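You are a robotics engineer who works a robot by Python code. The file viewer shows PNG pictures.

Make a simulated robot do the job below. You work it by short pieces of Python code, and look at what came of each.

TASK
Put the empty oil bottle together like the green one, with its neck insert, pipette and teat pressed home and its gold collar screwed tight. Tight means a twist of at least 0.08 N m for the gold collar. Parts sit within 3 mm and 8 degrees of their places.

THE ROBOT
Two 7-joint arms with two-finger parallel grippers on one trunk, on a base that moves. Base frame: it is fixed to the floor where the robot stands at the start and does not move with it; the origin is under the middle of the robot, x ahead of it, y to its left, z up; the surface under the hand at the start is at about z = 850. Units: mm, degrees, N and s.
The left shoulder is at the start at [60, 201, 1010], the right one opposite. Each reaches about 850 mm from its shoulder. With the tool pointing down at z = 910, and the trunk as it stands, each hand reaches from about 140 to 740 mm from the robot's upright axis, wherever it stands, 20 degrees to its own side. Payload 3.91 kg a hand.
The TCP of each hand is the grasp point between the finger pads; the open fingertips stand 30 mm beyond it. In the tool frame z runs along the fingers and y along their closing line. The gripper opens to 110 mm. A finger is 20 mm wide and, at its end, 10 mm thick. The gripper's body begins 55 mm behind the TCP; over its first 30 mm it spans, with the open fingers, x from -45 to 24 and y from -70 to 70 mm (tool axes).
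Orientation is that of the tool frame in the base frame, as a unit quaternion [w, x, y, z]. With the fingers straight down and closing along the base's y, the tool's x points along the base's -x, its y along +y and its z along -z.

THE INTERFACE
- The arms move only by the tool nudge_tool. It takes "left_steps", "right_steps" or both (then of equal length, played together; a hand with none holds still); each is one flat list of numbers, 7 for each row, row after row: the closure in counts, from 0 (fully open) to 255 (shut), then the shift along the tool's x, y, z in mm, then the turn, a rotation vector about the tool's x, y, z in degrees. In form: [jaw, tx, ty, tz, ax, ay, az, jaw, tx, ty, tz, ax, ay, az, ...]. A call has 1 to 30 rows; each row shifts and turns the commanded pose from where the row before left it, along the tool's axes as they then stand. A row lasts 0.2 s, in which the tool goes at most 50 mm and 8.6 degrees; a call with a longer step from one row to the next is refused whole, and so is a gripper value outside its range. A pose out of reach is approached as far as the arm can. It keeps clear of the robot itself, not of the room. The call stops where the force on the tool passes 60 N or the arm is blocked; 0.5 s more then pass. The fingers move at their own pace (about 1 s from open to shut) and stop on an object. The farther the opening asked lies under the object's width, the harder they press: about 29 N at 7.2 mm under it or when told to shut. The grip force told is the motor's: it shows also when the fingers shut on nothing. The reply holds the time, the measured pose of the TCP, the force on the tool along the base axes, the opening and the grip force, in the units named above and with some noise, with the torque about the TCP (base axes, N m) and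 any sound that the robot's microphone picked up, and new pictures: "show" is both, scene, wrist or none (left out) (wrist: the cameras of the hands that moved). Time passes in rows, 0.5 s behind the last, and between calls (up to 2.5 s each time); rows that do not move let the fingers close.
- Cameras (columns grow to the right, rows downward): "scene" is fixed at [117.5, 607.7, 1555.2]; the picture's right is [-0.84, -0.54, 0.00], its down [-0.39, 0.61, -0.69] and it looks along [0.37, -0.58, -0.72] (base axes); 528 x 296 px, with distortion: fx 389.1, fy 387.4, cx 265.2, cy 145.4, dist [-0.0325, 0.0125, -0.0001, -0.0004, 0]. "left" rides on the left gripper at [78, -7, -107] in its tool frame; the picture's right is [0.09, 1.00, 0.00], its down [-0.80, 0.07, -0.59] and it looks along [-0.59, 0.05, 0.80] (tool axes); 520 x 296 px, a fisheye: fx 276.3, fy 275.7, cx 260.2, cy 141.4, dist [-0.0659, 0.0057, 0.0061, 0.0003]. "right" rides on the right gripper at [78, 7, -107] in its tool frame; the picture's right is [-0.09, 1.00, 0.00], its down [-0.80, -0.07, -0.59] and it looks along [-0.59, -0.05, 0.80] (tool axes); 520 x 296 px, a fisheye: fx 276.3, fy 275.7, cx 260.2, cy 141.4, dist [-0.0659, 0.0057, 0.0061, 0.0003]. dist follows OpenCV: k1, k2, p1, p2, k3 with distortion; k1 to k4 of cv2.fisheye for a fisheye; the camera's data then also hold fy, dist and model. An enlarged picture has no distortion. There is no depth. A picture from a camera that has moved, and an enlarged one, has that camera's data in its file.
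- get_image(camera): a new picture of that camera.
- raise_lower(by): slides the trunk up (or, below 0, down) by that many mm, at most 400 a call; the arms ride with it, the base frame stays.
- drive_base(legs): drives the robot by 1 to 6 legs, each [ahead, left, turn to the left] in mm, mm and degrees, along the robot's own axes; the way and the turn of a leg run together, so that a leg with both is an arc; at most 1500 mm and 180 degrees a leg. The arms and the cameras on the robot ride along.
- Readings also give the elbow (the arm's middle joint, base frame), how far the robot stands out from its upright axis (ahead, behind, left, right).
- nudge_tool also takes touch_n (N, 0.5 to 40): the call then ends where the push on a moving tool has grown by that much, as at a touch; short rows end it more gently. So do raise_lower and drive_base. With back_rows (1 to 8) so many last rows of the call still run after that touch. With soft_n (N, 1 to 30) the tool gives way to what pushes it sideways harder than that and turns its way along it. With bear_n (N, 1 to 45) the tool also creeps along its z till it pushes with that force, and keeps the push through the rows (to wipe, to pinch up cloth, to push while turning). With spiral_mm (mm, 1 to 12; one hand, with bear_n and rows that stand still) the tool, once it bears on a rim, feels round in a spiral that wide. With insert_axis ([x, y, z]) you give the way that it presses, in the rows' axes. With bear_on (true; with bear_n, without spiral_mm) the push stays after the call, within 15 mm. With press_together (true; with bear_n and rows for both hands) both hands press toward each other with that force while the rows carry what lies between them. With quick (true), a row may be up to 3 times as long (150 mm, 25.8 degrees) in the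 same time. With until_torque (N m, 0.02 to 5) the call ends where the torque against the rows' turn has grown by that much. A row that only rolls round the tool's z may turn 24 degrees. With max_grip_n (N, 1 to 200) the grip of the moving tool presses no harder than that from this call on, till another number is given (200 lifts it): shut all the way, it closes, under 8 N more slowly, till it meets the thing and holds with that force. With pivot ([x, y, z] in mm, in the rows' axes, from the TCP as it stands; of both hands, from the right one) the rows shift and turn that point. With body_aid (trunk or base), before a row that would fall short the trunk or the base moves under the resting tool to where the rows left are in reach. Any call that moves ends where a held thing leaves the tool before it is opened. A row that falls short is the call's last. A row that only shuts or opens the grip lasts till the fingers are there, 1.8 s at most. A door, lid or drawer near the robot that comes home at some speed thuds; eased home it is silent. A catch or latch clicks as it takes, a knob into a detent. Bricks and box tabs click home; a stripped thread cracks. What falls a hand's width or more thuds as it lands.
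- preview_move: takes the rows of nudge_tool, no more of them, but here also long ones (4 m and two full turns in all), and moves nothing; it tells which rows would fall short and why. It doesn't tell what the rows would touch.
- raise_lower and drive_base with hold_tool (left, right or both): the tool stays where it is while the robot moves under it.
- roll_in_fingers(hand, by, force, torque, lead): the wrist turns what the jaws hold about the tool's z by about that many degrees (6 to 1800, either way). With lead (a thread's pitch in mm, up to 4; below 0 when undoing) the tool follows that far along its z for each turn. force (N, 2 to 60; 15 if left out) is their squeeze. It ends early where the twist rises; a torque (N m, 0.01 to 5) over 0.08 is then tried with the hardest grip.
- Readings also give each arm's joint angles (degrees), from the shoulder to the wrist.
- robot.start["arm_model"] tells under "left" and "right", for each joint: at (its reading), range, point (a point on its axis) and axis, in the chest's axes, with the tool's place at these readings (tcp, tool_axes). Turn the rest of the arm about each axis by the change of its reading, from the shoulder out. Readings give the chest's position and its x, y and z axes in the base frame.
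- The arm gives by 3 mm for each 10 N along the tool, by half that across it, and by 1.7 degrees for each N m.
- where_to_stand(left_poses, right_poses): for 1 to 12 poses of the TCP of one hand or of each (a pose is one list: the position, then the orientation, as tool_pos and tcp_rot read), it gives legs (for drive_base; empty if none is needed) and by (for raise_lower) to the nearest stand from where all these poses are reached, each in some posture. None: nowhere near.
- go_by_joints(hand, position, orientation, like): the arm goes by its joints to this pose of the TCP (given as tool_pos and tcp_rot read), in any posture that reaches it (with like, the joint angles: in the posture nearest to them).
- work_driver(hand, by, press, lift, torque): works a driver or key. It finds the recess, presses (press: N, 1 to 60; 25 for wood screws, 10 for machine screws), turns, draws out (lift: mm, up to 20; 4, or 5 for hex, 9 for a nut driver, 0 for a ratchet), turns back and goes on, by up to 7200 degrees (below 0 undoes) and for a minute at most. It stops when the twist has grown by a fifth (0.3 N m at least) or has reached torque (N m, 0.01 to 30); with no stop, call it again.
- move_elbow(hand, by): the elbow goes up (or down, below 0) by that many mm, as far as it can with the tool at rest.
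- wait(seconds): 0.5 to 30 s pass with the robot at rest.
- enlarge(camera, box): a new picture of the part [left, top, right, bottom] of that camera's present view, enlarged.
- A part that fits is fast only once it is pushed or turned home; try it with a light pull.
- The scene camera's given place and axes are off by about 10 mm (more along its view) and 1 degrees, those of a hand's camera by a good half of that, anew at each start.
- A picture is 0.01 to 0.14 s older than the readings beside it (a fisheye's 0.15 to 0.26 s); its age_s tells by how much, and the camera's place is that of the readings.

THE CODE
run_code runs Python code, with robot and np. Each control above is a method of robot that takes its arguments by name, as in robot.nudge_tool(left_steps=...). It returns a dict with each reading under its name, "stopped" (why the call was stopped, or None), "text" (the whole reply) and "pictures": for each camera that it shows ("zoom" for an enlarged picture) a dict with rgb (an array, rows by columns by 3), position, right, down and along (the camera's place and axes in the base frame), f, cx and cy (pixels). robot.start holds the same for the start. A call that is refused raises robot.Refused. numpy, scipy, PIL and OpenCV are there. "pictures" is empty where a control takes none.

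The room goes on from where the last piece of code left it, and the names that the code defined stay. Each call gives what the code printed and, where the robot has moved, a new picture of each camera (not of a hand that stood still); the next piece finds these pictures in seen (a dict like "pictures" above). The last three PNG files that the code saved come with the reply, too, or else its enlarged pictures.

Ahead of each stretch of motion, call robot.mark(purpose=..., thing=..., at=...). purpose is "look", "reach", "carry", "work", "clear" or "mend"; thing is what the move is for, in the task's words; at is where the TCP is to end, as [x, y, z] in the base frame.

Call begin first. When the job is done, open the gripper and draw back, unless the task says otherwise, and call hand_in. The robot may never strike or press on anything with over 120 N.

Request:
begin()

```text
The code runs in /workdir/runs/start0.
clock: 0.0
left_tool_pos: [392.5, 304.6, 1173.4]
left_tcp_rot: [-0.001, 0.0, 1.0, 0.001]
left_wrist_force: [-1.4, 0.3, -0.4]
left_torque: [0.01, 0.03, 0.01]
left_grip_width: 110.1
left_grasp_force: 0.0
left_joint angles: [-0.6, 4.2, 5.0, 77.7, -20.6, 99.5, 2.4]
left_elbow: [85.7, 315.7, 1324.2]
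right_tool_pos: [374.3, -42.4, 1115.5]
right_tcp_rot: [0.0, 0.0, 1.0, 0.0]
right_wrist_force: [0.8, 0.5, -0.2]
right_torque: [0.05, -0.02, 0.02]
right_grip_width: 110.0
right_grasp_force: 0.0
right_joint angles: [-20.4, 19.1, 24.6, 87.7, -21.9, 89.6, 47.9]
right_elbow: [164.3, -272.3, 1321.1]
trunk travel left (down, up): [-454.0, 136.0]
robot x, y, heading: [1.6, -0.6, 0.1]
stands out: [439.0, 287.0, 380.0, 350.0]
chest position: [0.5, -0.8, 1009.8]
chest axes: [[1.0, 0.0, -0.0014], [0.0, 1.0, -0.0005], [0.0014, 0.0005, 1.0]]
at 0 s; pictures: scene, right, left
```

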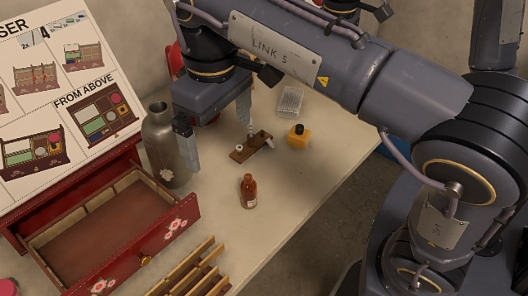

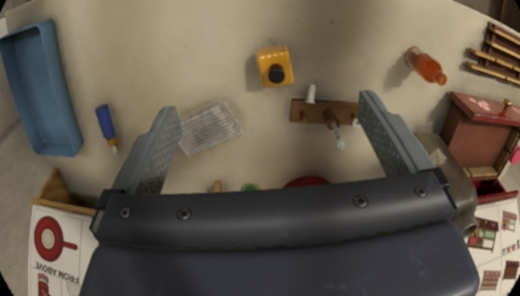

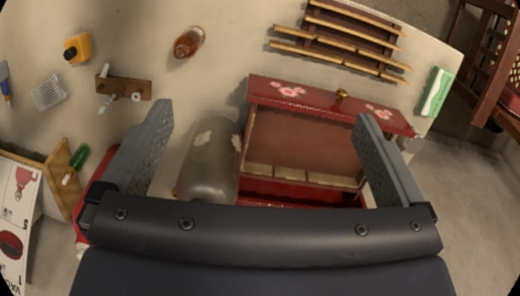

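```python
from PIL import Image
import json
print(robot.start.keys())
for k,v in robot.start['pictures'].items():
    print(k,{a:(b if a!='rgb' else b.shape) for a,b in v.items()})
print(robot.start['arm_model'])
def sv(p,name): Image.fromarray(np.asarray(p['rgb']).astype(np.uint8)).save(name)
r=robot.enlarge(camera='scene',box=[215,105,315,215]); z1=r['pictures']['zoom']; sv(z1,'a.png')
print({a:(b if a!='rgb' else b.shape) for a,b in z1.items()})
r=robot.enlarge(camera='right',box=[275,70,375,160]); z2=r['pictures']['zoom']; sv(z2,'b.png')
r=robot.enlarge(camera='left',box=[40,20,220,200]); z3=r['pictures']['zoom']; sv(z3,'c.png')
```

```text
dict_keys(['stopped', 'text', 'clock', 'left_tool_pos', 'left_tcp_rot', 'left_wrist_force', 'left_torque', 'left_grip_width', 'left_grasp_force', 'left_joint angles', 'left_elbow', 'right_tool_pos', 'right_tcp_rot', 'right_wrist_force', 'right_torque', 'right_grip_width', 'right_grasp_force', 'right_joint angles', 'right_elbow', 'trunk travel left (down, up)', 'robot x, y, heading', 'stands out', 'chest position', 'chest axes', 'pictures', 'arm_model'])
scene {'position': array([ 117.5,  607.7, 1555.2]), 'right': array([-0.843, -0.538,  0.   ]), 'down': array([-0.3883,  0.6085, -0.692 ]), 'along': array([ 0.3723, -0.5834, -0.7219]), 'f': 389.1, 'cx': 265.2, 'cy': 145.4, 'fy': 387.4, 'dist': array([-0.0325,  0.0125, -0.0001, -0.0004,  0.    ]), 'model': 'radial', 'age_s': 0.117, 'rgb': (296, 528, 3)}
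right {'position': array([ 297.3,  -35.4, 1222.2]), 'right': array([ 8.860e-02,  9.961e-01, -2.000e-04]), 'down': array([ 0.8003, -0.0711,  0.5953]), 'along': array([ 0.593 , -0.053 , -0.8035]), 'f': 276.3, 'cx': 260.2, 'cy': 141.4, 'fy': 275.7, 'dist': array([-0.0659,  0.0057,  0.0061,  0.0003]), 'model': 'fisheye', 'age_s': 0.229, 'rgb': (296, 520, 3)}
left {'position': array([ 314.9,  297. , 1281.3]), 'right': array([-8.810e-02,  9.961e-01,  6.000e-04]), 'down': array([0.8005, 0.0705, 0.5952]), 'along': array([ 0.5929,  0.053 , -0.8035]), 'f': 276.3, 'cx': 260.2, 'cy': 141.4, 'fy': 275.7, 'dist': array([-0.0659,  0.0057,  0.0061,  0.0003]), 'model': 'fisheye', 'age_s': 0.254, 'rgb': (296, 520, 3)}
{'left': {'at': [-0.58, 4.17, 5.02, 77.69, -20.62, 99.54, 2.39], 'range': [[-129.0, 129.0], [-84.0, 118.0], [-147.0, 147.0], [2.0, 152.0], [-164.0, 164.0], [-115.0, 115.0], [-172.0, 172.0]], 'point': [[58.8, 145.8, -150.8], [58.6, 200.9, 0.4], [65.9, 235.5, 95.5], [82.8, 316.1, 317.3], [181.1, 312.0, 334.0], [390.1, 303.3, 369.5], [390.2, 303.3, 299.5]], 'axis': [[-0.0013, 0.3424, 0.9396], [0.0106, 0.9395, -0.3424], [-0.0714, -0.3408, -0.9374], [0.0979, 0.9329, -0.3466], [-0.985, 0.0411, -0.1674], [0.0416, 0.9991, 0.0005], [-0.0017, -0.0005, 1.0]], 'slides': [False, False, False, False, False, False, False], 'tcp': [390.4, 303.4, 164.5], 'tool_axes': [[-1.0, 0.0, -0.0017], [0.0, 1.0, 0.0005], [0.0017, 0.0005, -1.0]]}, 'right': {'at': [-20.45, 19.15, 24.63, 87.68, -21.94, 89.6, 47.89], 'range': [[-129.0, 129.0], [-84.0, 118.0], [-147.0, 147.0], [2.0, 152.0], [-164.0, 164.0], [-115.0, 115.0], [-172.0, 172.0]], 'point': [[58.8, -146.6, -151.0], [58.6, -201.9, 0.2], [89.6, -223.9, 94.2], [162.0, -275.2, 313.5], [229.0, -201.1, 313.1], [371.4, -43.8, 312.2], [371.6, -43.7, 242.2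]], 'axis': [[0.0013, 0.3434, -0.9392], [-0.3498, 0.88, 0.3213], [0.306, -0.2168, 0.927], [-0.687, 0.6238, 0.3727], [0.671, 0.7415, -0.0044], [-0.7415, 0.671, -0.001], [0.0024, 0.0012, -1.0]], 'slides': [False, False, False, False, False, False, False], 'tcp': [371.9, -43.6, 107.2], 'tool_axes': [[-1.0, 0.0005, -0.0024], [0.0005, 1.0, 0.0012], [0.0024, 0.0012, -1.0]]}}
{'position': array([ 117.5,  607.7, 1555.2]), 'right': array([-0.843, -0.538,  0.   ]), 'down': array([-0.3883,  0.6085, -0.692 ]), 'along': array([ 0.3723, -0.5834, -0.7219]), 'f': 1041.5, 'cx': 264.4, 'cy': 108.6, 'age_s': 0.117, 'rgb': (296, 528, 3)}
at 0 s; pictures: a.png, b.png, c.png
```

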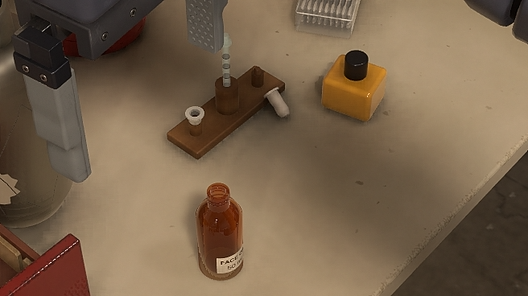

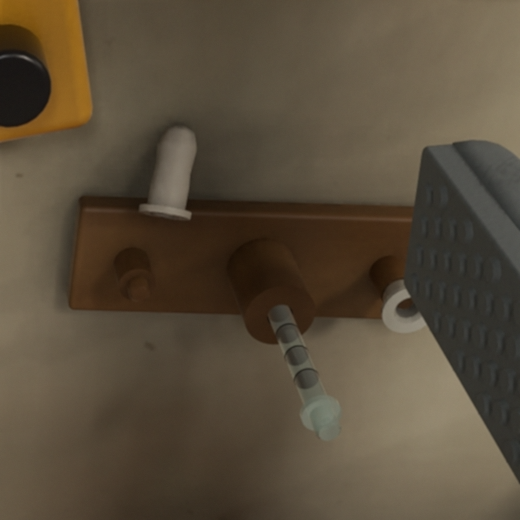

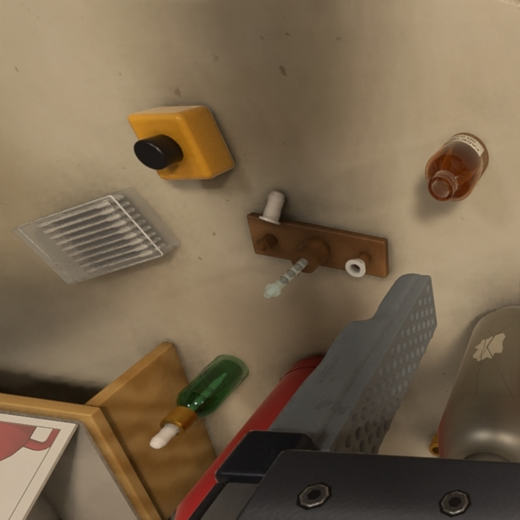

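```python
def zoom(cam,box,name=None):
    r=robot.enlarge(camera=cam,box=[int(b) for b in box]); z=r['pictures']['zoom']
    if name: sv(z,name)
    return z
z4=zoom('left',[45,130,105,190],'a.png')
z5=zoom('left',[150,160,210,220],'b.png')
z6=zoom('scene',[120,20,320,200],'c.png')
```

```text
at 0 s; pictures: a.png, b.png, c.png
```

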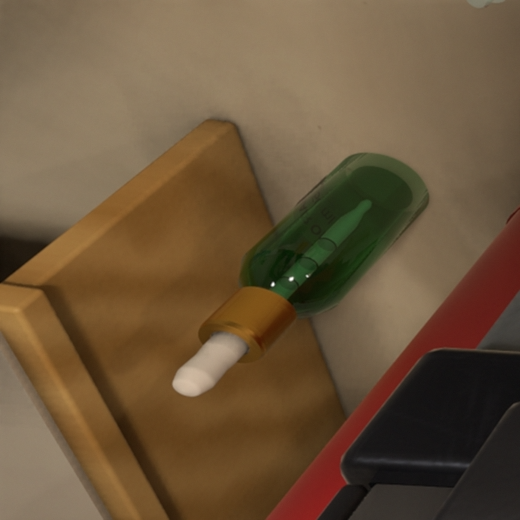

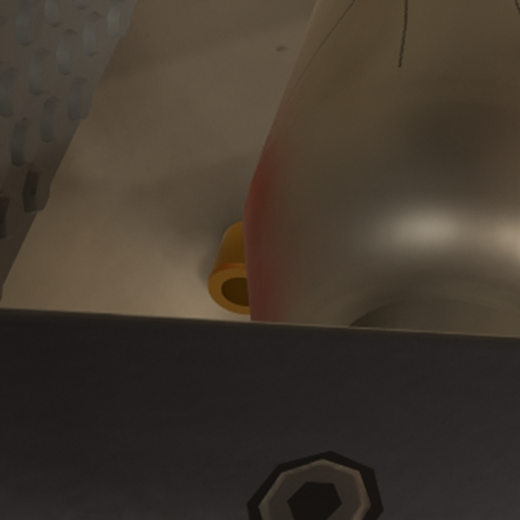

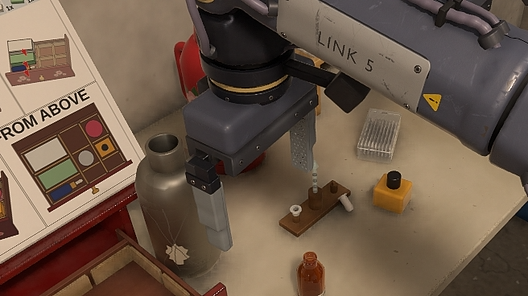

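```python
import cv2
from scipy.spatial.transform import Rotation as Rot
def ray(p,u,v):
    f=p['f']; fy=p.get('fy',f)
    K=np.array([[f,0,p['cx']],[0,fy,p['cy']],[0,0,1.]])
    pt=np.array([[[u,v]]],float)
    if p.get('model')=='fisheye':
        x,y=cv2.fisheye.undistortPoints(pt,K,np.array(p['dist'],float))[0,0]
    elif p.get('model')=='radial':
        x,y=cv2.undistortPoints(pt,K,np.array(p['dist'],float))[0,0]
    else:
        x,y=(u-p['cx'])/f,(v-p['cy'])/fy
    d=x*np.array(p['right'])+y*np.array(p['down'])+np.array(p['along'])
    return np.array(p['position'],float),d/np.linalg.norm(d)
def onz(p,u,v,z):
    o,d=ray(p,u,v); return o+d*(z-o[2])/d[2]
def tri(*obs):
    A=np.zeros((3,3));b=np.zeros(3);rs=[]
    for p,u,v in obs:
        o,d=ray(p,u,v); M=np.eye(3)-np.outer(d,d); A+=M;b+=M@o; rs.append((o,M))
    X=np.linalg.solve(A,b)
    return X,[round(float(np.linalg.norm(M@(X-o))),2) for o,M in rs]
def proj(p,X):
    X=np.atleast_2d(X).astype(float)-np.array(p['position'])
    c=np.stack([X@np.array(p['right']),X@np.array(p['down']),X@np.array(p['along'])],1)
    f=p['f']; fy=p.get('fy',f)
    K=np.array([[f,0,p['cx']],[0,fy,p['cy']],[0,0,1.]])
    if p.get('model')=='fisheye':
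        return cv2.fisheye.projectPoints(c[None],np.zeros(3),np.zeros(3),K,np.array(p['dist'],float))[0][0]
    if p.get('model')=='radial':
        return cv2.projectPoints(c,np.zeros(3),np.zeros(3),K,np.array(p['dist'],float))[0][:,0]
    return np.stack([f*c[:,0]/c[:,2]+p['cx'],fy*c[:,1]/c[:,2]+p['cy']],1)
np.set_printoptions(precision=2,suppress=True)
def info(z): return {a:(b if a!='rgb' else b.shape) for a,b in z.items()}
print(info(z2),info(z3))
print('bottle mouth',tri((z1,218,191),(z3,440,185)))
print('insert top',tri((z1,194,114),(z3,356,268),(z2,408,306)))
print('pipette top',tri((z3,270,292),(z2,329,430)))
print('teat tip',tri((z1,285,113),(z3,277,195),(z2,180,130)))
print('teat flange',tri((z1,270,94),(z3,270,219),(z2,165,211)))
print('rack corner',tri((z3,247,213),(z2,80,200)))
print('yellow cap',tri((z1,357,57),(z3,151,152),(z2,10,89)))
print('collar', onz(z5,236,289,875),onz(z5,236,289,865))
print('green', onz(z4,385,185,850))
s1=zoom('scene',[225,115,285,170],'a.png')
s2=zoom('scene',[220,165,280,215],'b.png')
r1=zoom('right',[395,35,460,100],'c.png')
```

```text
{'position': array([ 297.3,  -35.4, 1222.2]), 'right': array([ 0.09,  1.  , -0.  ]), 'down': array([ 0.8 , -0.07,  0.6 ]), 'along': array([ 0.59, -0.05, -0.8 ]), 'f': 1277.4, 'cx': -68.7, 'cy': 397.1, 'age_s': 0.229, 'rgb': (520, 520, 3)} {'position': array([ 314.9,  297. , 1281.3]), 'right': array([-0.09,  1.  ,  0.  ]), 'down': array([0.8 , 0.07, 0.6 ]), 'along': array([ 0.59,  0.05, -0.8 ]), 'f': 472.5, 'cx': 589.4, 'cy': 351.8, 'age_s': 0.254, 'rgb': (520, 520, 3)}
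bottle mouth (array([428.61, 195.37, 927.19]), [4.53, 4.53])
insert top (array([527.4 ,  96.58, 876.42]), [8.78, 6.78, 2.04])
pipette top (array([526.01,  55.2 , 942.64]), [1.01, 1.01])
teat tip (array([474.14,  26.59, 846.81]), [9.6, 7.52, 2.27])
teat flange (array([494.36,  20.87, 858.  ]), [10.21, 6.36, 3.94])
rack corner (array([498.02,  -4.94, 851.54]), [1.85, 1.85])
yellow cap (array([431.09, -27.65, 898.16]), [10.08, 5.57, 4.62])
collar [785.32 143.58 875.  ] [796.9  139.81 865.  ]
green [691.45 -86.78 850.  ]
at 0 s; pictures: a.png, b.png, c.png
```

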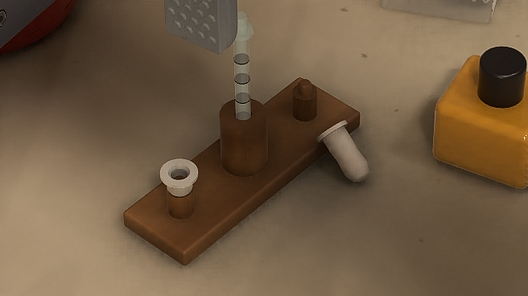

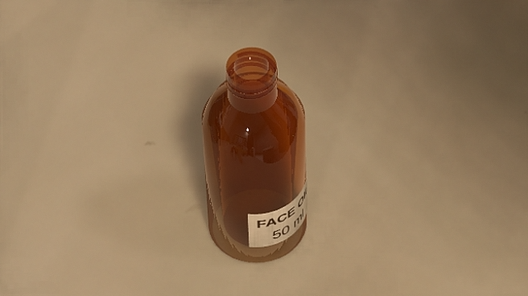

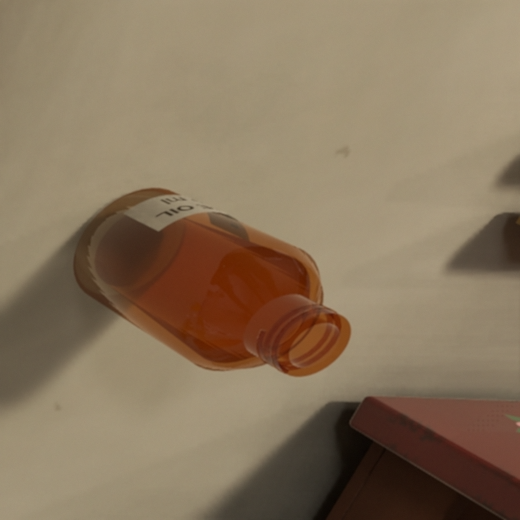

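```python
P0=robot.start['pictures']
a=zoom('scene',[0,0,264,148]); b=zoom('scene',[264,0,528,148]); c=zoom('scene',[0,148,264,296]); d=zoom('scene',[264,148,528,296])
Image.fromarray(np.vstack([np.hstack([a['rgb'],b['rgb']]),np.hstack([c['rgb'],d['rgb']])]).astype(np.uint8)).save('a.png')
SC=[a,b,c,d]
for k,n in (('left','b.png'),('right','c.png')):
    Image.fromarray(P0[k]['rgb'].astype(np.uint8)).resize((1560,888),Image.BICUBIC).save(n)
print(robot.start['text'])
```

```text
clock: 0.0
left_tool_pos: [392.5, 304.6, 1173.4]
left_tcp_rot: [-0.001, 0.0, 1.0, 0.001]
left_wrist_force: [-1.4, 0.3, -0.4]
left_torque: [0.01, 0.03, 0.01]
left_grip_width: 110.1
left_grasp_force: 0.0
left_joint angles: [-0.6, 4.2, 5.0, 77.7, -20.6, 99.5, 2.4]
left_elbow: [85.7, 315.7, 1324.2]
right_tool_pos: [374.3, -42.4, 1115.5]
right_tcp_rot: [0.0, 0.0, 1.0, 0.0]
right_wrist_force: [0.8, 0.5, -0.2]
right_torque: [0.05, -0.02, 0.02]
right_grip_width: 110.0
right_grasp_force: 0.0
right_joint angles: [-20.4, 19.1, 24.6, 87.7, -21.9, 89.6, 47.9]
right_elbow: [164.3, -272.3, 1321.1]
trunk travel left (down, up): [-454.0, 136.0]
robot x, y, heading: [1.6, -0.6, 0.1]
stands out: [439.0, 287.0, 380.0, 350.0]
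chest position: [0.5, -0.8, 1009.8]
chest axes: [[1.0, 0.0, -0.0014], [0.0, 1.0, -0.0005], [0.0014, 0.0005, 1.0]]
at 0 s; pictures: a.png, b.png, c.png
```

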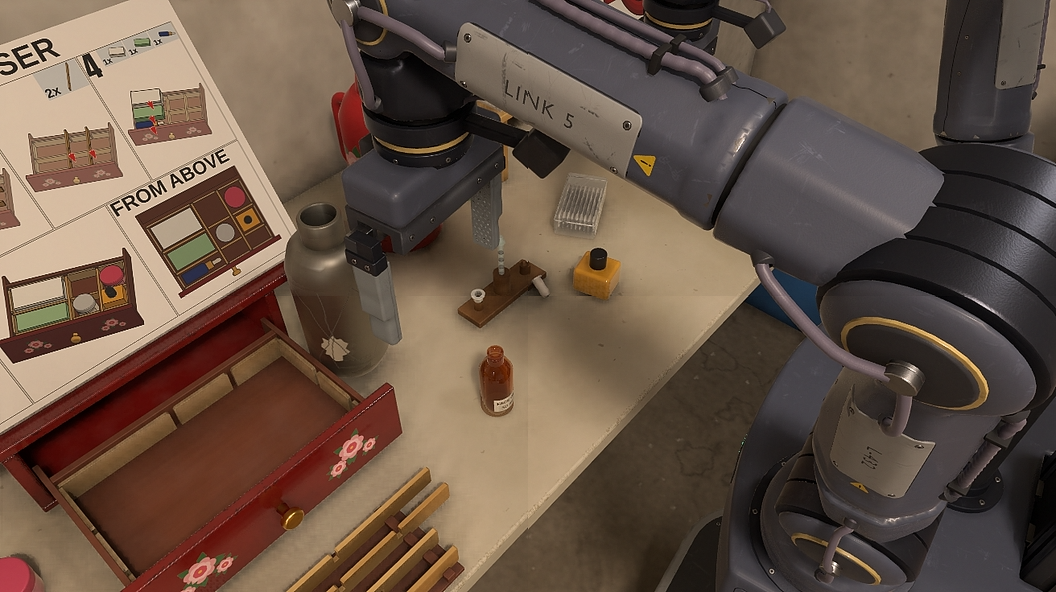

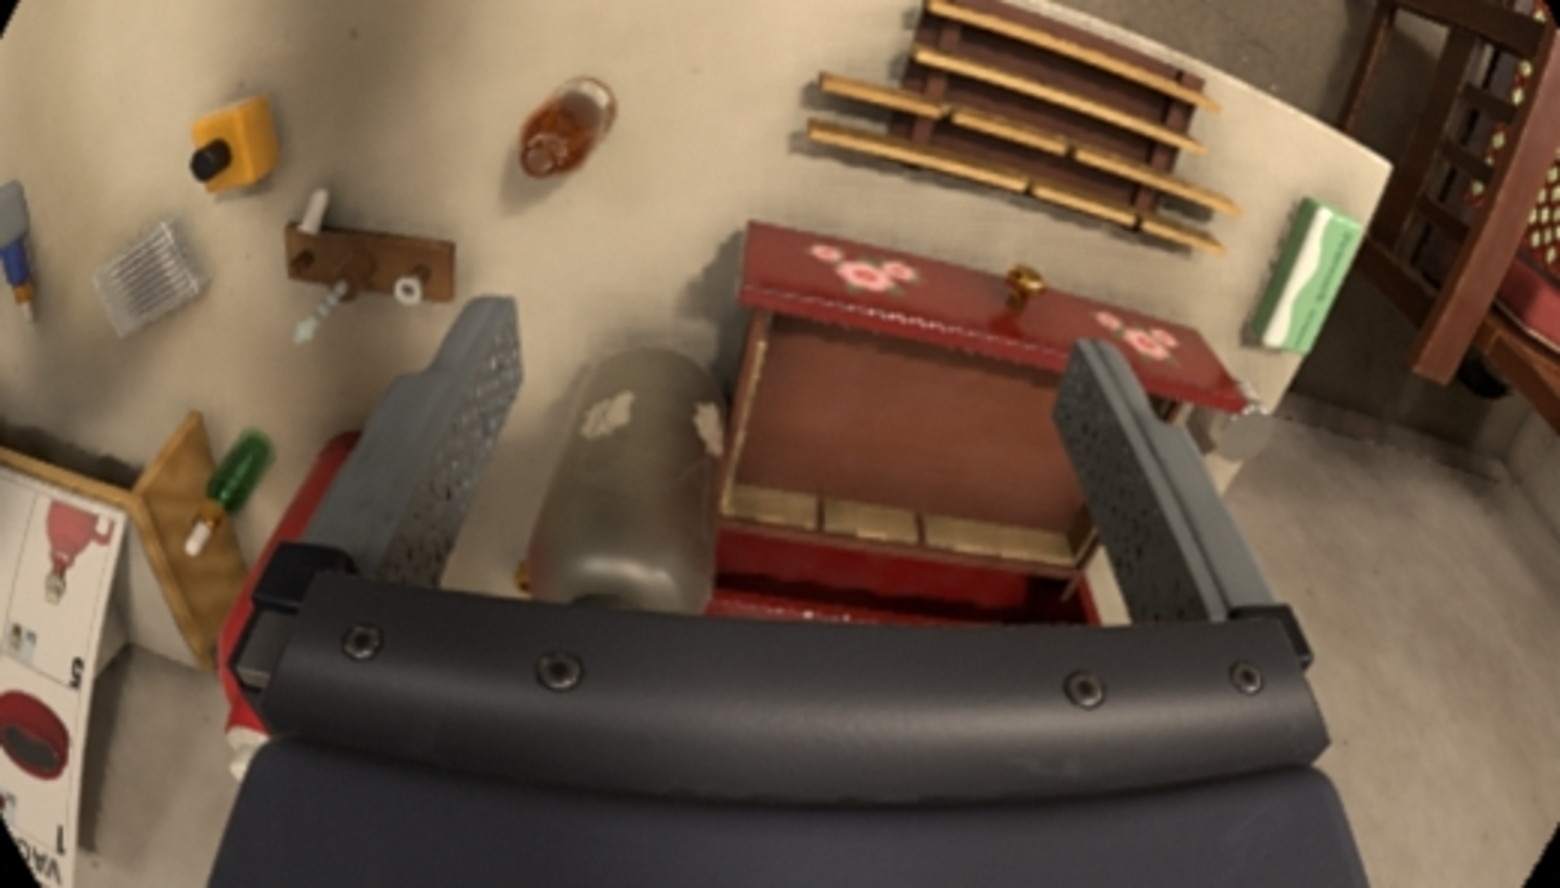

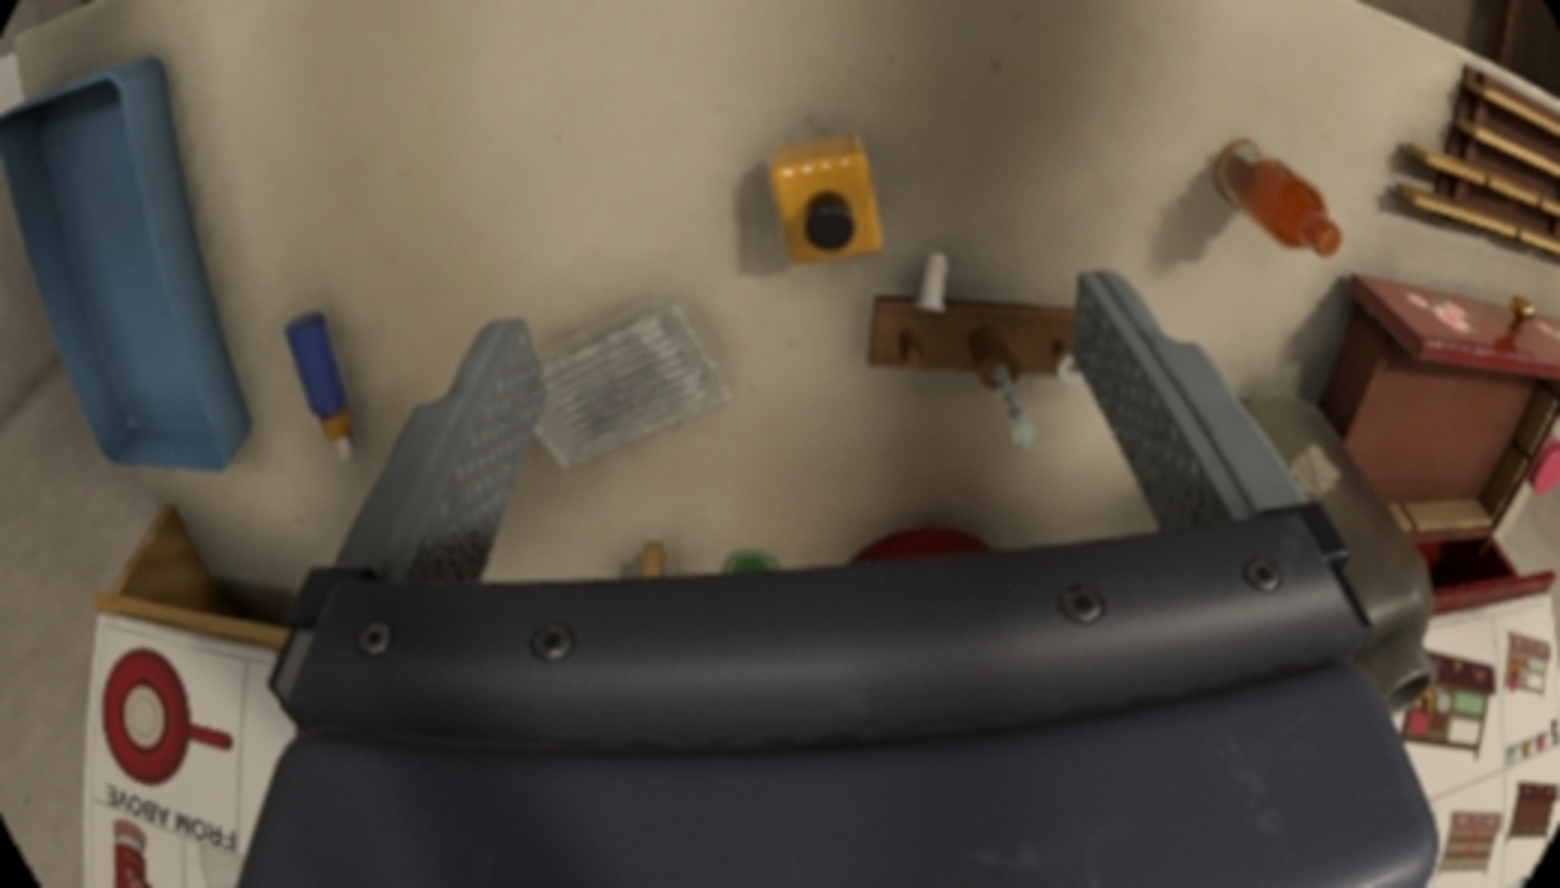

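```python
r2=zoom('right',[80,98,140,158],'a.png')
r3=zoom('right',[310,105,365,160],'b.png')
l1=zoom('left',[90,55,155,120],'c.png')
```

```text
at 0 s; pictures: a.png, b.png, c.png
```

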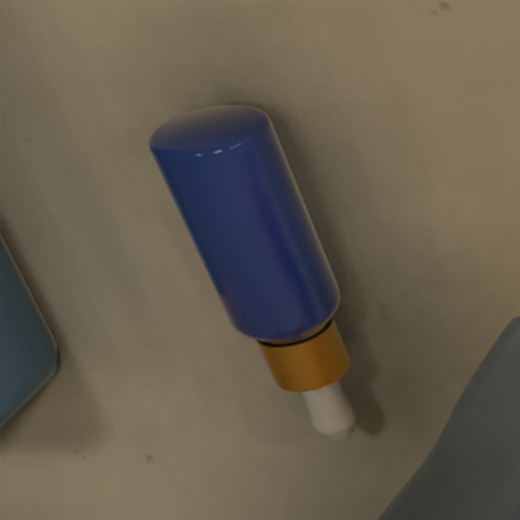

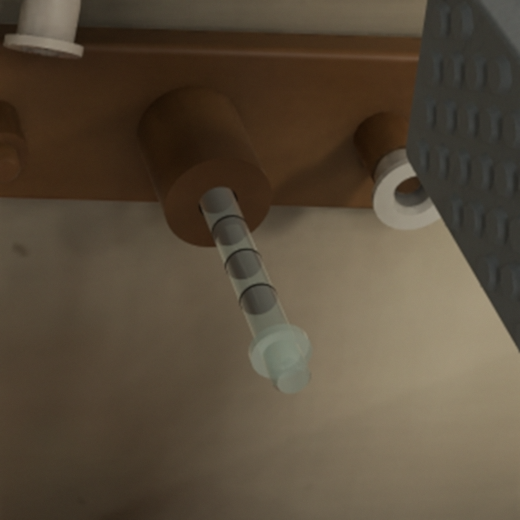

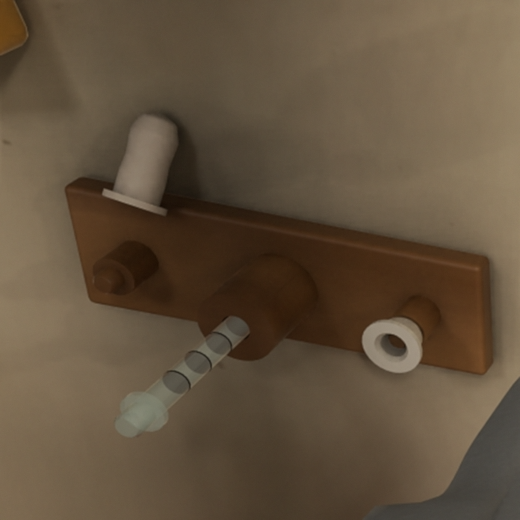

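```python
np.set_printoptions(precision=4,suppress=True)
for i in range(3):
    r=robot.get_image(camera='right'); p=r['pictures']['right']; print(list(r.keys())[:6],p['position'],p['right'],p['along'],r.get('right_tool_pos'))
print(r['text'])
fr1=zoom('right',[105,95,205,195],'a.png')
fr2=zoom('right',[345,80,445,180],'b.png')
sc2=zoom('scene',[130,30,240,200],'c.png')
```

```text
['stopped', 'text', 'taken', 'pictures'] [ 297.3  -35.4 1222.2] [ 0.0886  0.9961 -0.0002] [ 0.593  -0.053  -0.8035] None
['stopped', 'text', 'taken', 'pictures'] [ 297.3  -35.4 1222.2] [ 0.0886  0.9961 -0.0002] [ 0.593  -0.053  -0.8035] None
['stopped', 'text', 'taken', 'pictures'] [ 297.3  -35.4 1222.2] [ 0.0886  0.9961 -0.0002] [ 0.593  -0.053  -0.8035] None
taken
at 0 s; pictures: a.png, b.png, c.png
```

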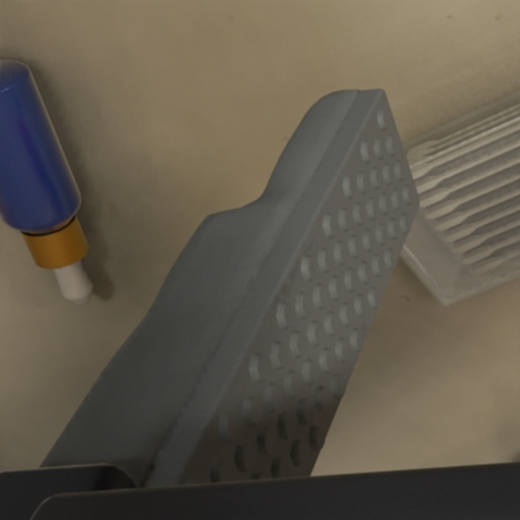

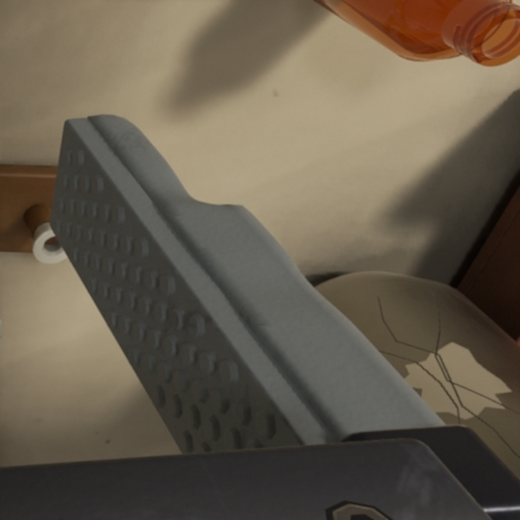

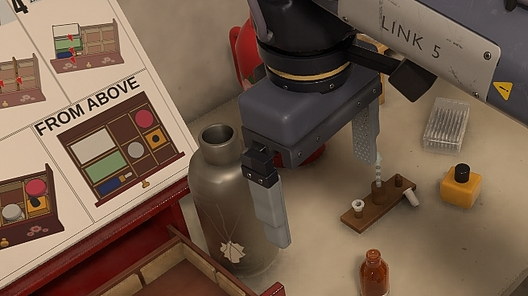

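```python
fl1=zoom('left',[100,90,200,190],'a.png')
fl2=zoom('left',[340,105,440,205],'b.png')
def q2R(q): return Rot.from_quat([q[1],q[2],q[3],q[0]]).as_matrix()
def R2q(R): q=Rot.from_matrix(R).as_quat(); return [float(q[3]),float(q[0]),float(q[1]),float(q[2])]
S=robot.start
for h,za,zb in (('right',fr1,fr2),('left',fl1,fl2)):
    R=q2R(S[h+'_tcp_rot']); p=P0[h]
    m=np.array([78,7 if h=='right' else -7,-107.])
    t=p['position']-R@m
    print(h,t,R.T@p['right'],R.T@p['down'],R.T@p['along'])
    print(proj(za,[t+R@np.array(c) for c in ([10,-55,30],[-10,-55,30])]),proj(zb,[t+R@np.array(c) for c in ([10,55,30],[-10,55,30])]))
```

```text
right [ 375.3  -42.4 1115.2] [-0.0886  0.9961  0.0002] [-0.8003 -0.0711 -0.5953] [-0.593  -0.053   0.8035]
[[337.7641  72.6774]
 [379.6526 195.2213]] [[ 44.3441 109.1049]
 [ 28.6045 223.088 ]]
left [ 392.6859  304.2141 1174.1584] [0.0881 0.9961 0.0016] [-0.7993  0.0717 -0.5967] [-0.5945  0.0514  0.8024]
[[362.2848  32.9831]
 [380.1598 162.5995]] [[ 65.6834  44.9596]
 [ 28.4559 153.4157]]
at 0 s; pictures: a.png, b.png
```

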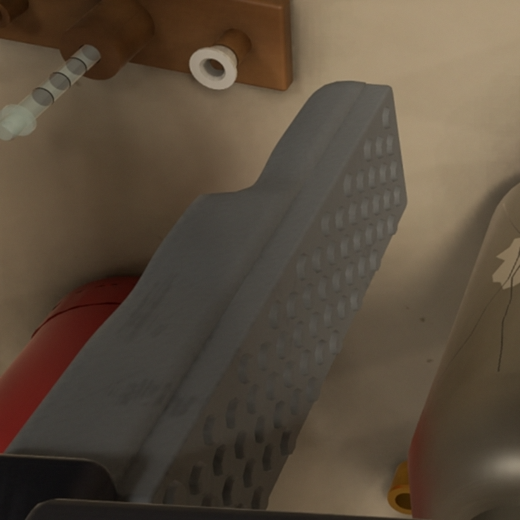

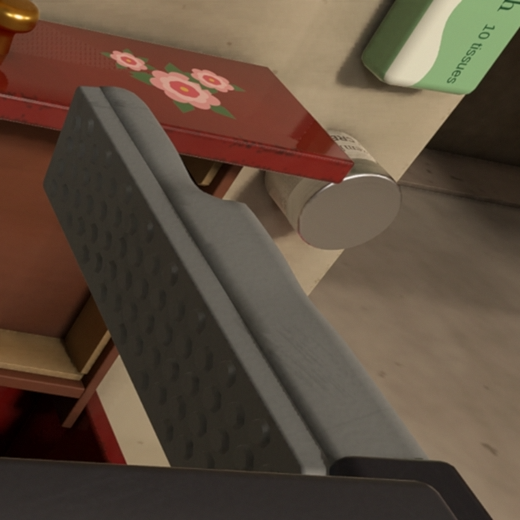

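```python
from scipy.optimize import least_squares
def orth(M):
    U,_,Vt=np.linalg.svd(M); return U@Vt
MNT={}
for h,s in (('right',1),('left',-1)):
    MNT[h]=(np.array([78,7*s,-107.]),orth(np.array([[-0.0887*s,0.9961,0],[-0.8003,-0.0712*s,-0.5953],[-0.593,-0.0528*s,0.8035]]).T))
def camRt(p): return orth(np.array([p['right'],p['down'],p['along']]).T),np.array(p['position'],float)
def toolpose(p,h):
    Rc,tc=camRt(p); m,Rm=MNT[h]; R=Rc@Rm.T; return R,tc-R@m
CAL={c:np.zeros(6) for c in ('scene','left','right')}
def cor(p,c,cal=None):
    k=(cal or CAL)[c]; Rc,tc=camRt(p)
    R=Rc@Rot.from_rotvec(np.radians(k[3:])).as_matrix()
    q=dict(p); q['position']=tc+Rc@k[:3]; q['right'],q['down'],q['along']=R.T
    return q
# observations: (cam, pic, name, u, v, sigma_px)
OBS=[]; FOBS=[]
def ob(c,p,**kw):
    for n,uv in kw.items(): OBS.append((c,p,n,uv[0],uv[1],uv[2] if len(uv)>2 else 1.5))
ob('scene',s1,rkA=(184,252,2),rkB=(124,213,2),rkC=(301,77,2),rkD=(360,112,2),ins=(179,173),peg=(305,82,2))
ob('left',l1,rkD=(66,189,3),rkC=(90,301,3),rkB=(484,374,3),rkA=(481,266,3),ins=(391,346),pip=(128,425),peg=(106,279,2))
ob('right',z2,rkD=(82,208,2),rkC=(70,307,2),peg=(137,289,2))
ob('right',r3,ins=(409,197,3),pip=(293,380))
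ob('scene',s2,mouth=(251,66)); ob('right',r1,mouth=(315,343)); ob('left',z3,mouth=(440,186),ycap=(151,152))
ob('scene',s1,ycap=(503,64)); ob('right',z2,ycap=(10,89,3))
FOBS+=[('right',fr1,1,-55,384,90),('right',fr1,-1,-55,419,204),('right',fr2,1,55,66,121),('right',fr2,-1,55,51,223),
       ('left',fl1,1,-55,391,86),('left',fl1,-1,-55,407,203),('left',fl2,1,55,79,87),('left',fl2,-1,55,44,187)]
PTS={}
def ba(verbose=True):
    global CAL,PTS,FW
    names=sorted({o[2] for o in OBS if sum(1 for q in OBS if q[2]==o[2])>1})
    X0=[PTS[n] if n in PTS else tri(*[(cor(o[1],o[0]),o[3],o[4]) for o in OBS if o[2]==n])[0] for n in names]
    cams=['scene','left','right']
    x0=np.concatenate([CAL[c] for c in cams]+[[9,30]]+X0)
    use=[o for o in OBS if o[2] in names]
    def res(x):
        cal={c:x[6*i:6*i+6] for i,c in enumerate(cams)}; w,tz=x[18:20]; X=dict(zip(names,x[20:].reshape(-1,3)))
        r=[]
        for c,p,n,u,v,s in use: r+=list((proj(cor(p,c,cal),X[n])[0]-[u,v])/s)
        for c,p,sx,y,u,v in FOBS:
            R,t=toolpose(p,c); r+=list((proj(cor(p,c,cal),t+R@np.array([sx*w,y,tz]))[0]-[u,v])/(1.5*max(1,p['f']/1250)))
        r+=list(cal['scene']/[10,10,15,1,1,1])+list(cal['left']/[5,5,7,.6,.6,.6])+list(cal['right']/[5,5,7,.6,.6,.6])+[(w-10)/2,(tz-30)/0.7]
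        return np.array(r)
    s=least_squares(res,x0); x=s.x
    CAL={c:x[6*i:6*i+6] for i,c in enumerate(cams)}; FW=x[18:20]; PTS=dict(zip(names,x[20:].reshape(-1,3)))
    sd=np.sqrt(np.diag(np.linalg.inv(s.jac.T@s.jac)))
    if verbose:
        np.set_printoptions(precision=2,suppress=True)
        for i,c in enumerate(cams): print(c,CAL[c],'+-',sd[6*i:6*i+6])
        print('finger',FW,'rms',np.sqrt(np.mean(s.fun**2)))
        for i,n in enumerate(names): print(n,PTS[n],'+-',sd[20+3*i:23+3*i])
        for i,o in enumerate(use+FOBS):
            e=s.fun[2*i:2*i+2]
            if np.abs(e).max()>1.8: print('  resid',o[0],o[2],o[3],e)
ba()
```

```text
scene [ 6.98  1.01 -4.91  0.65 -0.71 -0.83] +- [5.62 5.97 6.92 0.41 0.41 0.41]
left [-2.94 -5.87 -2.17 -0.07 -0.15  0.14] +- [1.12 1.   0.65 0.33 0.36 0.11]
right [-5.45  0.19 -3.47  0.41  0.14  0.49] +- [1.53 1.15 0.66 0.38 0.48 0.13]
finger [ 9.42 29.98] rms 0.49814151881472885
ins [527.36  92.43 878.94] +- [2.83 1.64 4.26]
mouth [425.11 196.08 938.95] +- [1.76 1.45 3.1 ]
peg [514.8    7.48 873.49] +- [2.98 1.81 4.68]
pip [520.87  50.62 945.67] +- [2.3  1.32 3.17]
rkA [507.71 116.38 858.99] +- [4.07 3.47 7.07]
rkB [548.45 108.68 854.  ] +- [4.85 3.92 7.57]
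rkC [531.62 -12.84 854.28] +- [3.42 2.1  5.31]
rkD [493.98  -7.81 854.4 ] +- [2.97 1.93 5.09]
ycap [430.09 -30.2  901.7 ] +- [2.23 1.58 4.34]
at 0 s; pictures: none, as the robot has not moved
```

```python
sc=cor(P0['scene'],'scene'); L=cor(P0['left'],'left'); Rr=cor(P0['right'],'right')
print('table edge',onz(sc,470/2,588/2,850),onz(sc,748/2,290/2,850),onz(L,1390/3,165/3,850),onz(Rr,1400/3,22/3,850))
print('table back',onz(sc,300/2,195/2,850))
print('drawer front top corner',tri((sc,391/2,386/2),(L,741/3,296/3),(Rr,1420/3,350/3)))
print('drawer front bottom corner',tri((sc,402/2,430/2),(L,750/3,222/3),(Rr,1352/3,278/3)))
print('div1 end',tri((sc,427/2,469/2),(L,809/3,132/3),(Rr,1400/3,197/3)))
print('div2 end',tri((sc,446/2,485/2),(L,821/3,84/3),(Rr,1410/3,155/3)))
print('vase mouth',tri((sc,317/2,215/2),(Rr,1410/3,686/3)))
print('vase base front',onz(L,650/3,346/3,850),onz(Rr,1275/3,398/3,850))
print('flask base front',onz(Rr,925/3,529/3,850),onz(Rr,925/3,529/3,865),onz(cor(fl1,'left'),125,276,850))
print('collar',[onz(cor(z5,'left'),238,289,z) for z in (866,870)], z5['f'])
def width(p,c,X,uv1,uv2):
    q=cor(p,c); o,d1=ray(q,*uv1); o,d2=ray(q,*uv2); return np.linalg.norm(X-o)*np.arccos(d1@d2)
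def wz(p,c,z,uv1,uv2):
    q=cor(p,c); return np.linalg.norm(onz(q,*uv1,z)-onz(q,*uv2,z))
print('insert flange',wz(s1,'scene',879,(160,173),(198,173)),wz(l1,'left',879,(362,346),(422,346)),'hole',wz(l1,'left',879,(377,346),(407,346)))
print('insert body',wz(s1,'scene',873,(166,187),(193,187)))
print('mouth',wz(s2,'scene',938,(226,66),(277,66)),'inner',wz(s2,'scene',938,(234,66),(270,66)),'body',wz(s2,'scene',910,(202,120),(305,120)))
print('pip flange',wz(r3,'right',936,(249,352),(310,352)),'stub',wz(r3,'right',945,(275,380),(311,380)))
print('teat flange',wz(z2,'right',858,(139,208),(192,215)),'teat',wz(z2,'right',856,(157,152),(197,155)))
print('teat tip',tri((cor(s1,'scene'),361,176),(cor(l1,'left'),158,119),(cor(z2,'right'),181,128)))
print('teat flange',tri((cor(s1,'scene'),332,131),(cor(l1,'left'),135,202),(cor(z2,'right'),165,212)))
print('pip flange',tri((cor(l1,'left'),143,412),(cor(r3,'right'),279,352)))
print('holder top',tri((cor(l1,'left'),238,328),(cor(r3,'right'),218,202),(cor(s1,'scene'),243,114)))
print('bottle base',onz(cor(s2,'scene'),257,228,850))
print('collar dia', 2*wz(z5,'left',868,(209,287),(238,289)))
```

```text
table edge [324.78 383.42 850.  ] [ 262.38 -126.81  850.  ] [375.24 710.83 850.  ] [324.43 306.69 850.  ]
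table back [880.53  51.6  850.  ]
drawer front top corner (array([489.33, 289.07, 936.44]), [1.4, 1.5, 0.56])
drawer front bottom corner (array([485.4 , 289.36, 859.9 ]), [1.67, 2.61, 1.25])
div1 end (array([429.43, 314.89, 864.59]), [2.87, 3.72, 1.87])
div2 end (array([402.43, 318.39, 863.82]), [2.8, 3.69, 1.93])
vase mouth (array([ 598.27,  241.41, 1072.37]), [2.67, 2.67])
vase base front [574.35 235.99 850.  ] [578.38 255.05 850.  ]
flask base front [658.43  19.12 850.  ] [643.89  16.73 865.  ] [658.67  13.15 850.  ]
collar [array([788.65, 135.84, 866.  ]), array([784.01, 137.36, 870.  ])] 1939.8
insert flange 17.25579054083003 18.617443212919135 hole 9.308721606445712
insert body 12.288486811099652
mouth 17.912827093037347 inner 12.644356844057546 body 37.0178518646799
pip flange 11.420660503696 stub 6.601590346577661
teat flange 17.561635395185004 teat 12.757963892780037
teat tip (array([471.62,  24.38, 850.08]), [0.43, 0.61, 0.75])
teat flange (array([493.19,  17.64, 862.98]), [0.32, 0.42, 0.11])
pip flange (array([521.14,  50.18, 937.35]), [0.35, 0.35])
holder top (array([521.11,  50.65, 885.39]), [0.46, 0.26, 0.26])
bottle base [422.84 200.36 850.  ]
collar dia 17.84093018508983
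at 0 s; pictures: none, as the robot has not moved
```

```python
from scipy.spatial.transform import Slerp
from scipy.interpolate import CubicSpline
def Rz(a): return Rot.from_euler('z',a,degrees=True).as_matrix()
def Ry(a): return Rot.from_euler('y',a,degrees=True).as_matrix()
def Rx(a): return Rot.from_euler('x',a,degrees=True).as_matrix()
DOWN=np.diag([-1.,1,-1])
def ori(yaw,tilt=0,roll=0):
    "tool leaning by tilt from straight down toward heading yaw; roll 0: camera behind/below"
    return Rz(yaw)@Ry(-tilt)@DOWN@Rz(roll)
def pic(c): return robot.get_image(camera=c)['pictures'][c]
def pose(h): return toolpose(pic(h),h)
def jaw(w): return float(np.clip(255*(1-w/110.),0,255))
JAW={'left':0.,'right':0.}
def ease(n,a=0.3):
    t=(np.arange(n)+.5)/n; v=np.minimum(1,np.minimum(t,1-t)/a); v=np.sin(v*np.pi/2); return np.cumsum(v)/v.sum()
def bez(P,s):
    P=[np.array(p,float) for p in P]
    while len(P)>1: P=[(1-s)*a+s*b for a,b in zip(P,P[1:])]
    return P[0]
def rows_from(R0,t0,poses,jaws):
    out=[];R,t=R0,t0
    for (R1,t1),j in zip(poses,jaws):
        out+=[float(j)]+[float(x) for x in R.T@(t1-t)]+[float(x) for x in np.degrees(Rot.from_matrix(R.T@R1).as_rotvec())]; R,t=R1,t1
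    return out
def path(h,pts,R1=None,n=10,w=None,Rf=None,start=None):
    R0,t0=start or pose(h)
    if R1 is None: R1=R0
    sl=Slerp([0,1],Rot.from_matrix([R0,R1])); ss=np.clip(ease(n),0,1)
    poses=[((Rf(s) if Rf else sl(s).as_matrix()),bez([t0]+list(pts),s)) for s in ss]
    j1=JAW[h] if w is None else jaw(w)
    return rows_from(R0,t0,poses,[j1]*n)
def chk(rows):
    a=np.array(rows).reshape(-1,7); return len(a),round(np.linalg.norm(a[:,1:4],axis=1).max(),1),round(np.linalg.norm(a[:,4:],axis=1).max(),1)
def go(left=None,right=None,**kw):
    global LAST
    k={}
    if left is not None: k['left_steps']=left
    if right is not None: k['right_steps']=right
    r=robot.nudge_tool(**k,**kw); LAST=r
    if left is not None: JAW['left']=left[-7]
    if right is not None: JAW['right']=right[-7]
    print(r['text']); return r
# kinematics
AM=robot.start['arm_model']
def fk(h,q,chest=(0.5,-0.8,1009.8),head=0):
    m=AM[h]; R=np.eye(3); t=np.zeros(3); pts=[]
    for i in range(7):
        a=np.array(m['axis'][i]); p=np.array(m['point'][i]); pts.append(R@p+t)
        Ri=Rot.from_rotvec(a/np.linalg.norm(a)*np.radians(q[i]-m['at'][i])).as_matrix()
        t=t+R@(p-Ri@p); R=R@Ri
    H=Rz(head); c=np.array(chest)
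    return H@R@np.array(m['tool_axes']).T, H@(R@np.array(m['tcp'])+t)+c, [H@p+c for p in pts]
def ik(h,R,t,q0,chest=(0.5,-0.8,1009.8),head=0):
    rg=np.array(AM[h]['range']); q0=np.clip(np.array(q0,float),rg[:,0]+.1,rg[:,1]-.1)
    def f(q):
        Ra,ta,_=fk(h,q,chest,head); return np.concatenate([ta-t,5*np.degrees(Rot.from_matrix(orth(Ra)@R.T).as_rotvec()),0.03*(q-q0)])
    s=least_squares(f,q0,bounds=(rg[:,0],rg[:,1])); return s.x,np.linalg.norm(s.fun[:6])
def sim(h,rows,q0,start=None,chest=(0.5,-0.8,1009.8),head=0,every=3):
    R,t=start or pose(h); q=np.array(q0); A=np.array(rows).reshape(-1,7)
    for i,a in enumerate(A):
        t=t+R@a[1:4]; R=R@Rot.from_rotvec(np.radians(a[4:])).as_matrix(); q,e=ik(h,R,t,q,chest,head)
        if i%every==0 or i==len(A)-1:
            P=fk(h,q,chest,head)[2]; print(i,t.round(),q.round(),round(e,1),'elb',P[3].round(),'wr',P[5].round())
    return q
BOT=np.array([425,196.5,895.])
RL=ori(-40,80,180); print(RL)
preL=BOT-RL[:,2]*(12+55)
def RfL(s): return Rz(180+140*s)@Ry(-80*s)@DOWN@Rz(180)
lrows=path('left',[[380,300,1050],preL-RL[:,2]*25+[0,0,40],preL],RL,n=26,w=70)
RR=ori(35)
rrows=path('right',[[480,50,1100],[527,92,1030],[527,92,985]],RR,n=26,w=34)
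print(chk(lrows),chk(rrows))
print(robot.preview_move(left_steps=lrows,right_steps=rrows)['text'])
sim('left',lrows,S['left_joint angles']); sim('right',rrows,S['right_joint angles'],every=8)
```

```text
[[ 0.13 -0.64  0.75]
 [-0.11 -0.77 -0.63]
 [ 0.98  0.   -0.17]]
(26, np.float64(16.7), np.float64(7.4)) (26, np.float64(16.6), np.float64(1.7))
every row is in reach
0 [ 393.  304. 1172.] [ -0.   5.   5.  77. -20.  99.   2.] 0.0 elb [  86.  315. 1327.] wr [ 393.  306. 1377.]
3 [ 390.  302. 1147.] [  3.   5.   2.  81. -13.  97.   7.] 0.0 elb [  86.  317. 1326.] wr [ 397.  328. 1350.]
6 [ 384.  297. 1101.] [ 8.  5. -2. 88. -0. 90. 13.] 0.0 elb [  88.  319. 1325.] wr [ 395.  367. 1293.]
9 [ 377.  287. 1054.] [14.  6. -7. 97. 14. 83. 17.] 0.0 elb [  93.  323. 1323.] wr [ 377.  403. 1223.]
12 [ 372.  276. 1010.] [ 20.   8. -11. 106.  29.  76.  17.] 0.0 elb [ 103.  330. 1319.] wr [ 346.  425. 1148.]
15 [368. 264. 973.] [ 26.  12. -13. 116.  46.  71.  14.] 0.0 elb [ 122.  342. 1311.] wr [ 308.  430. 1076.]
18 [368. 252. 941.] [ 32.  18. -14. 125.  64.  69.   8.] 0.0 elb [ 147.  362. 1294.] wr [ 267.  416. 1011.]
21 [371. 243. 918.] [ 36.  25. -14. 133.  81.  70.   2.] 0.0 elb [ 174.  384. 1270.] wr [235. 389. 964.]
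24 [374. 239. 907.] [ 38.  29. -12. 136.  91.  72.  -0.] 0.0 elb [ 190.  396. 1253.] wr [221. 370. 943.]
25 [374. 239. 907.] [ 38.  30. -12. 136.  92.  73.  -1.] 0.0 elb [ 191.  397. 1252.] wr [220. 369. 942.]
0 [ 377.  -41. 1115.] [-21.  20.  25.  87. -22.  90.  48.] 0.0 elb [ 168. -273. 1322.] wr [ 377.  -41. 1320.]
8 [ 455.   28. 1088.] [-25.  39.  24.  68. -29.  91.  39.] 0.0 elb [ 252. -209. 1287.] wr [ 455.   28. 1293.]
16 [ 514.   80. 1031.] [-27.  55.  24.  53. -34.  90.  24.] 0.0 elb [ 306. -153. 1235.] wr [ 514.   80. 1236.]
24 [527.  92. 986.] [-25.  60.  25.  53. -37.  86.  14.] 0.0 elb [ 323. -144. 1212.] wr [ 527.   92. 1191.]
25 [527.  92. 985.] [-25.  60.  25.  53. -37.  86.  14.] 0.0 elb [ 324. -144. 1212.] wr [ 527.   92. 1190.]
at 0 s; pictures: scene
```

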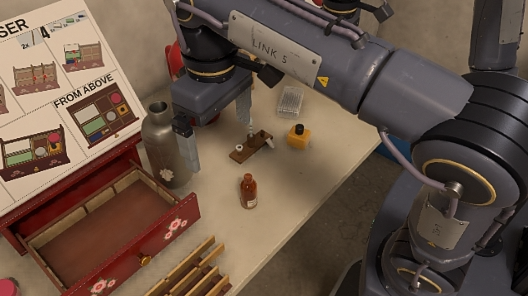

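```python
d1=zoom('scene',[150,225,240,296],'a.png'); d2=zoom('left',[260,0,330,70],'b.png'); d3=zoom('right',[455,15,520,80],'c.png')
```

```text
at 0 s; pictures: a.png, b.png, c.png
```

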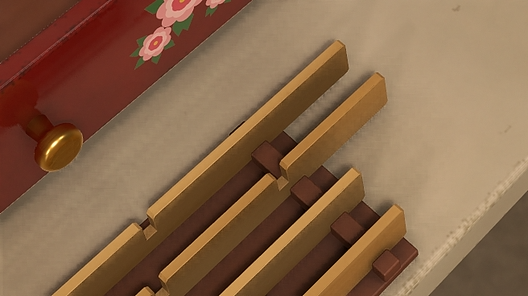

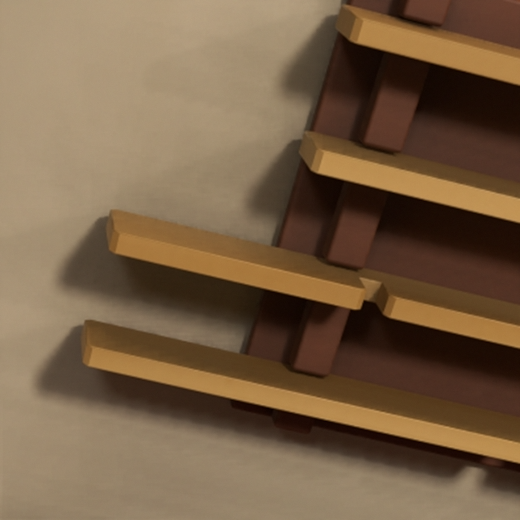

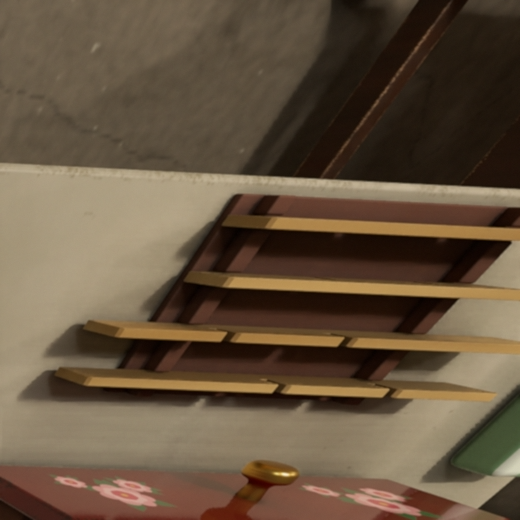

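```python
A,B,C=cor(d1,'scene'),cor(d2,'left'),cor(d3,'right')
print(tri((A,340,43),(B,90,357),(C,86,381)))
print(tri((A,380,75),(B,118,245),(C,120,332)))
print(tri((A,356,172),(B,318,161),(C,226,283)))
print(tri((A,399,208),(B,357,32),(C,268,224)))
```

```text
(array([426.6 , 318.31, 873.55]), [0.55, 0.7, 0.31])
(array([399.33, 321.95, 874.75]), [0.85, 0.91, 0.33])
(array([378.17, 366.76, 873.52]), [0.66, 0.53, 0.97])
(array([351.23, 370.01, 873.81]), [1.01, 0.68, 1.02])
at 0 s; pictures: none, as the robot has not moved
```

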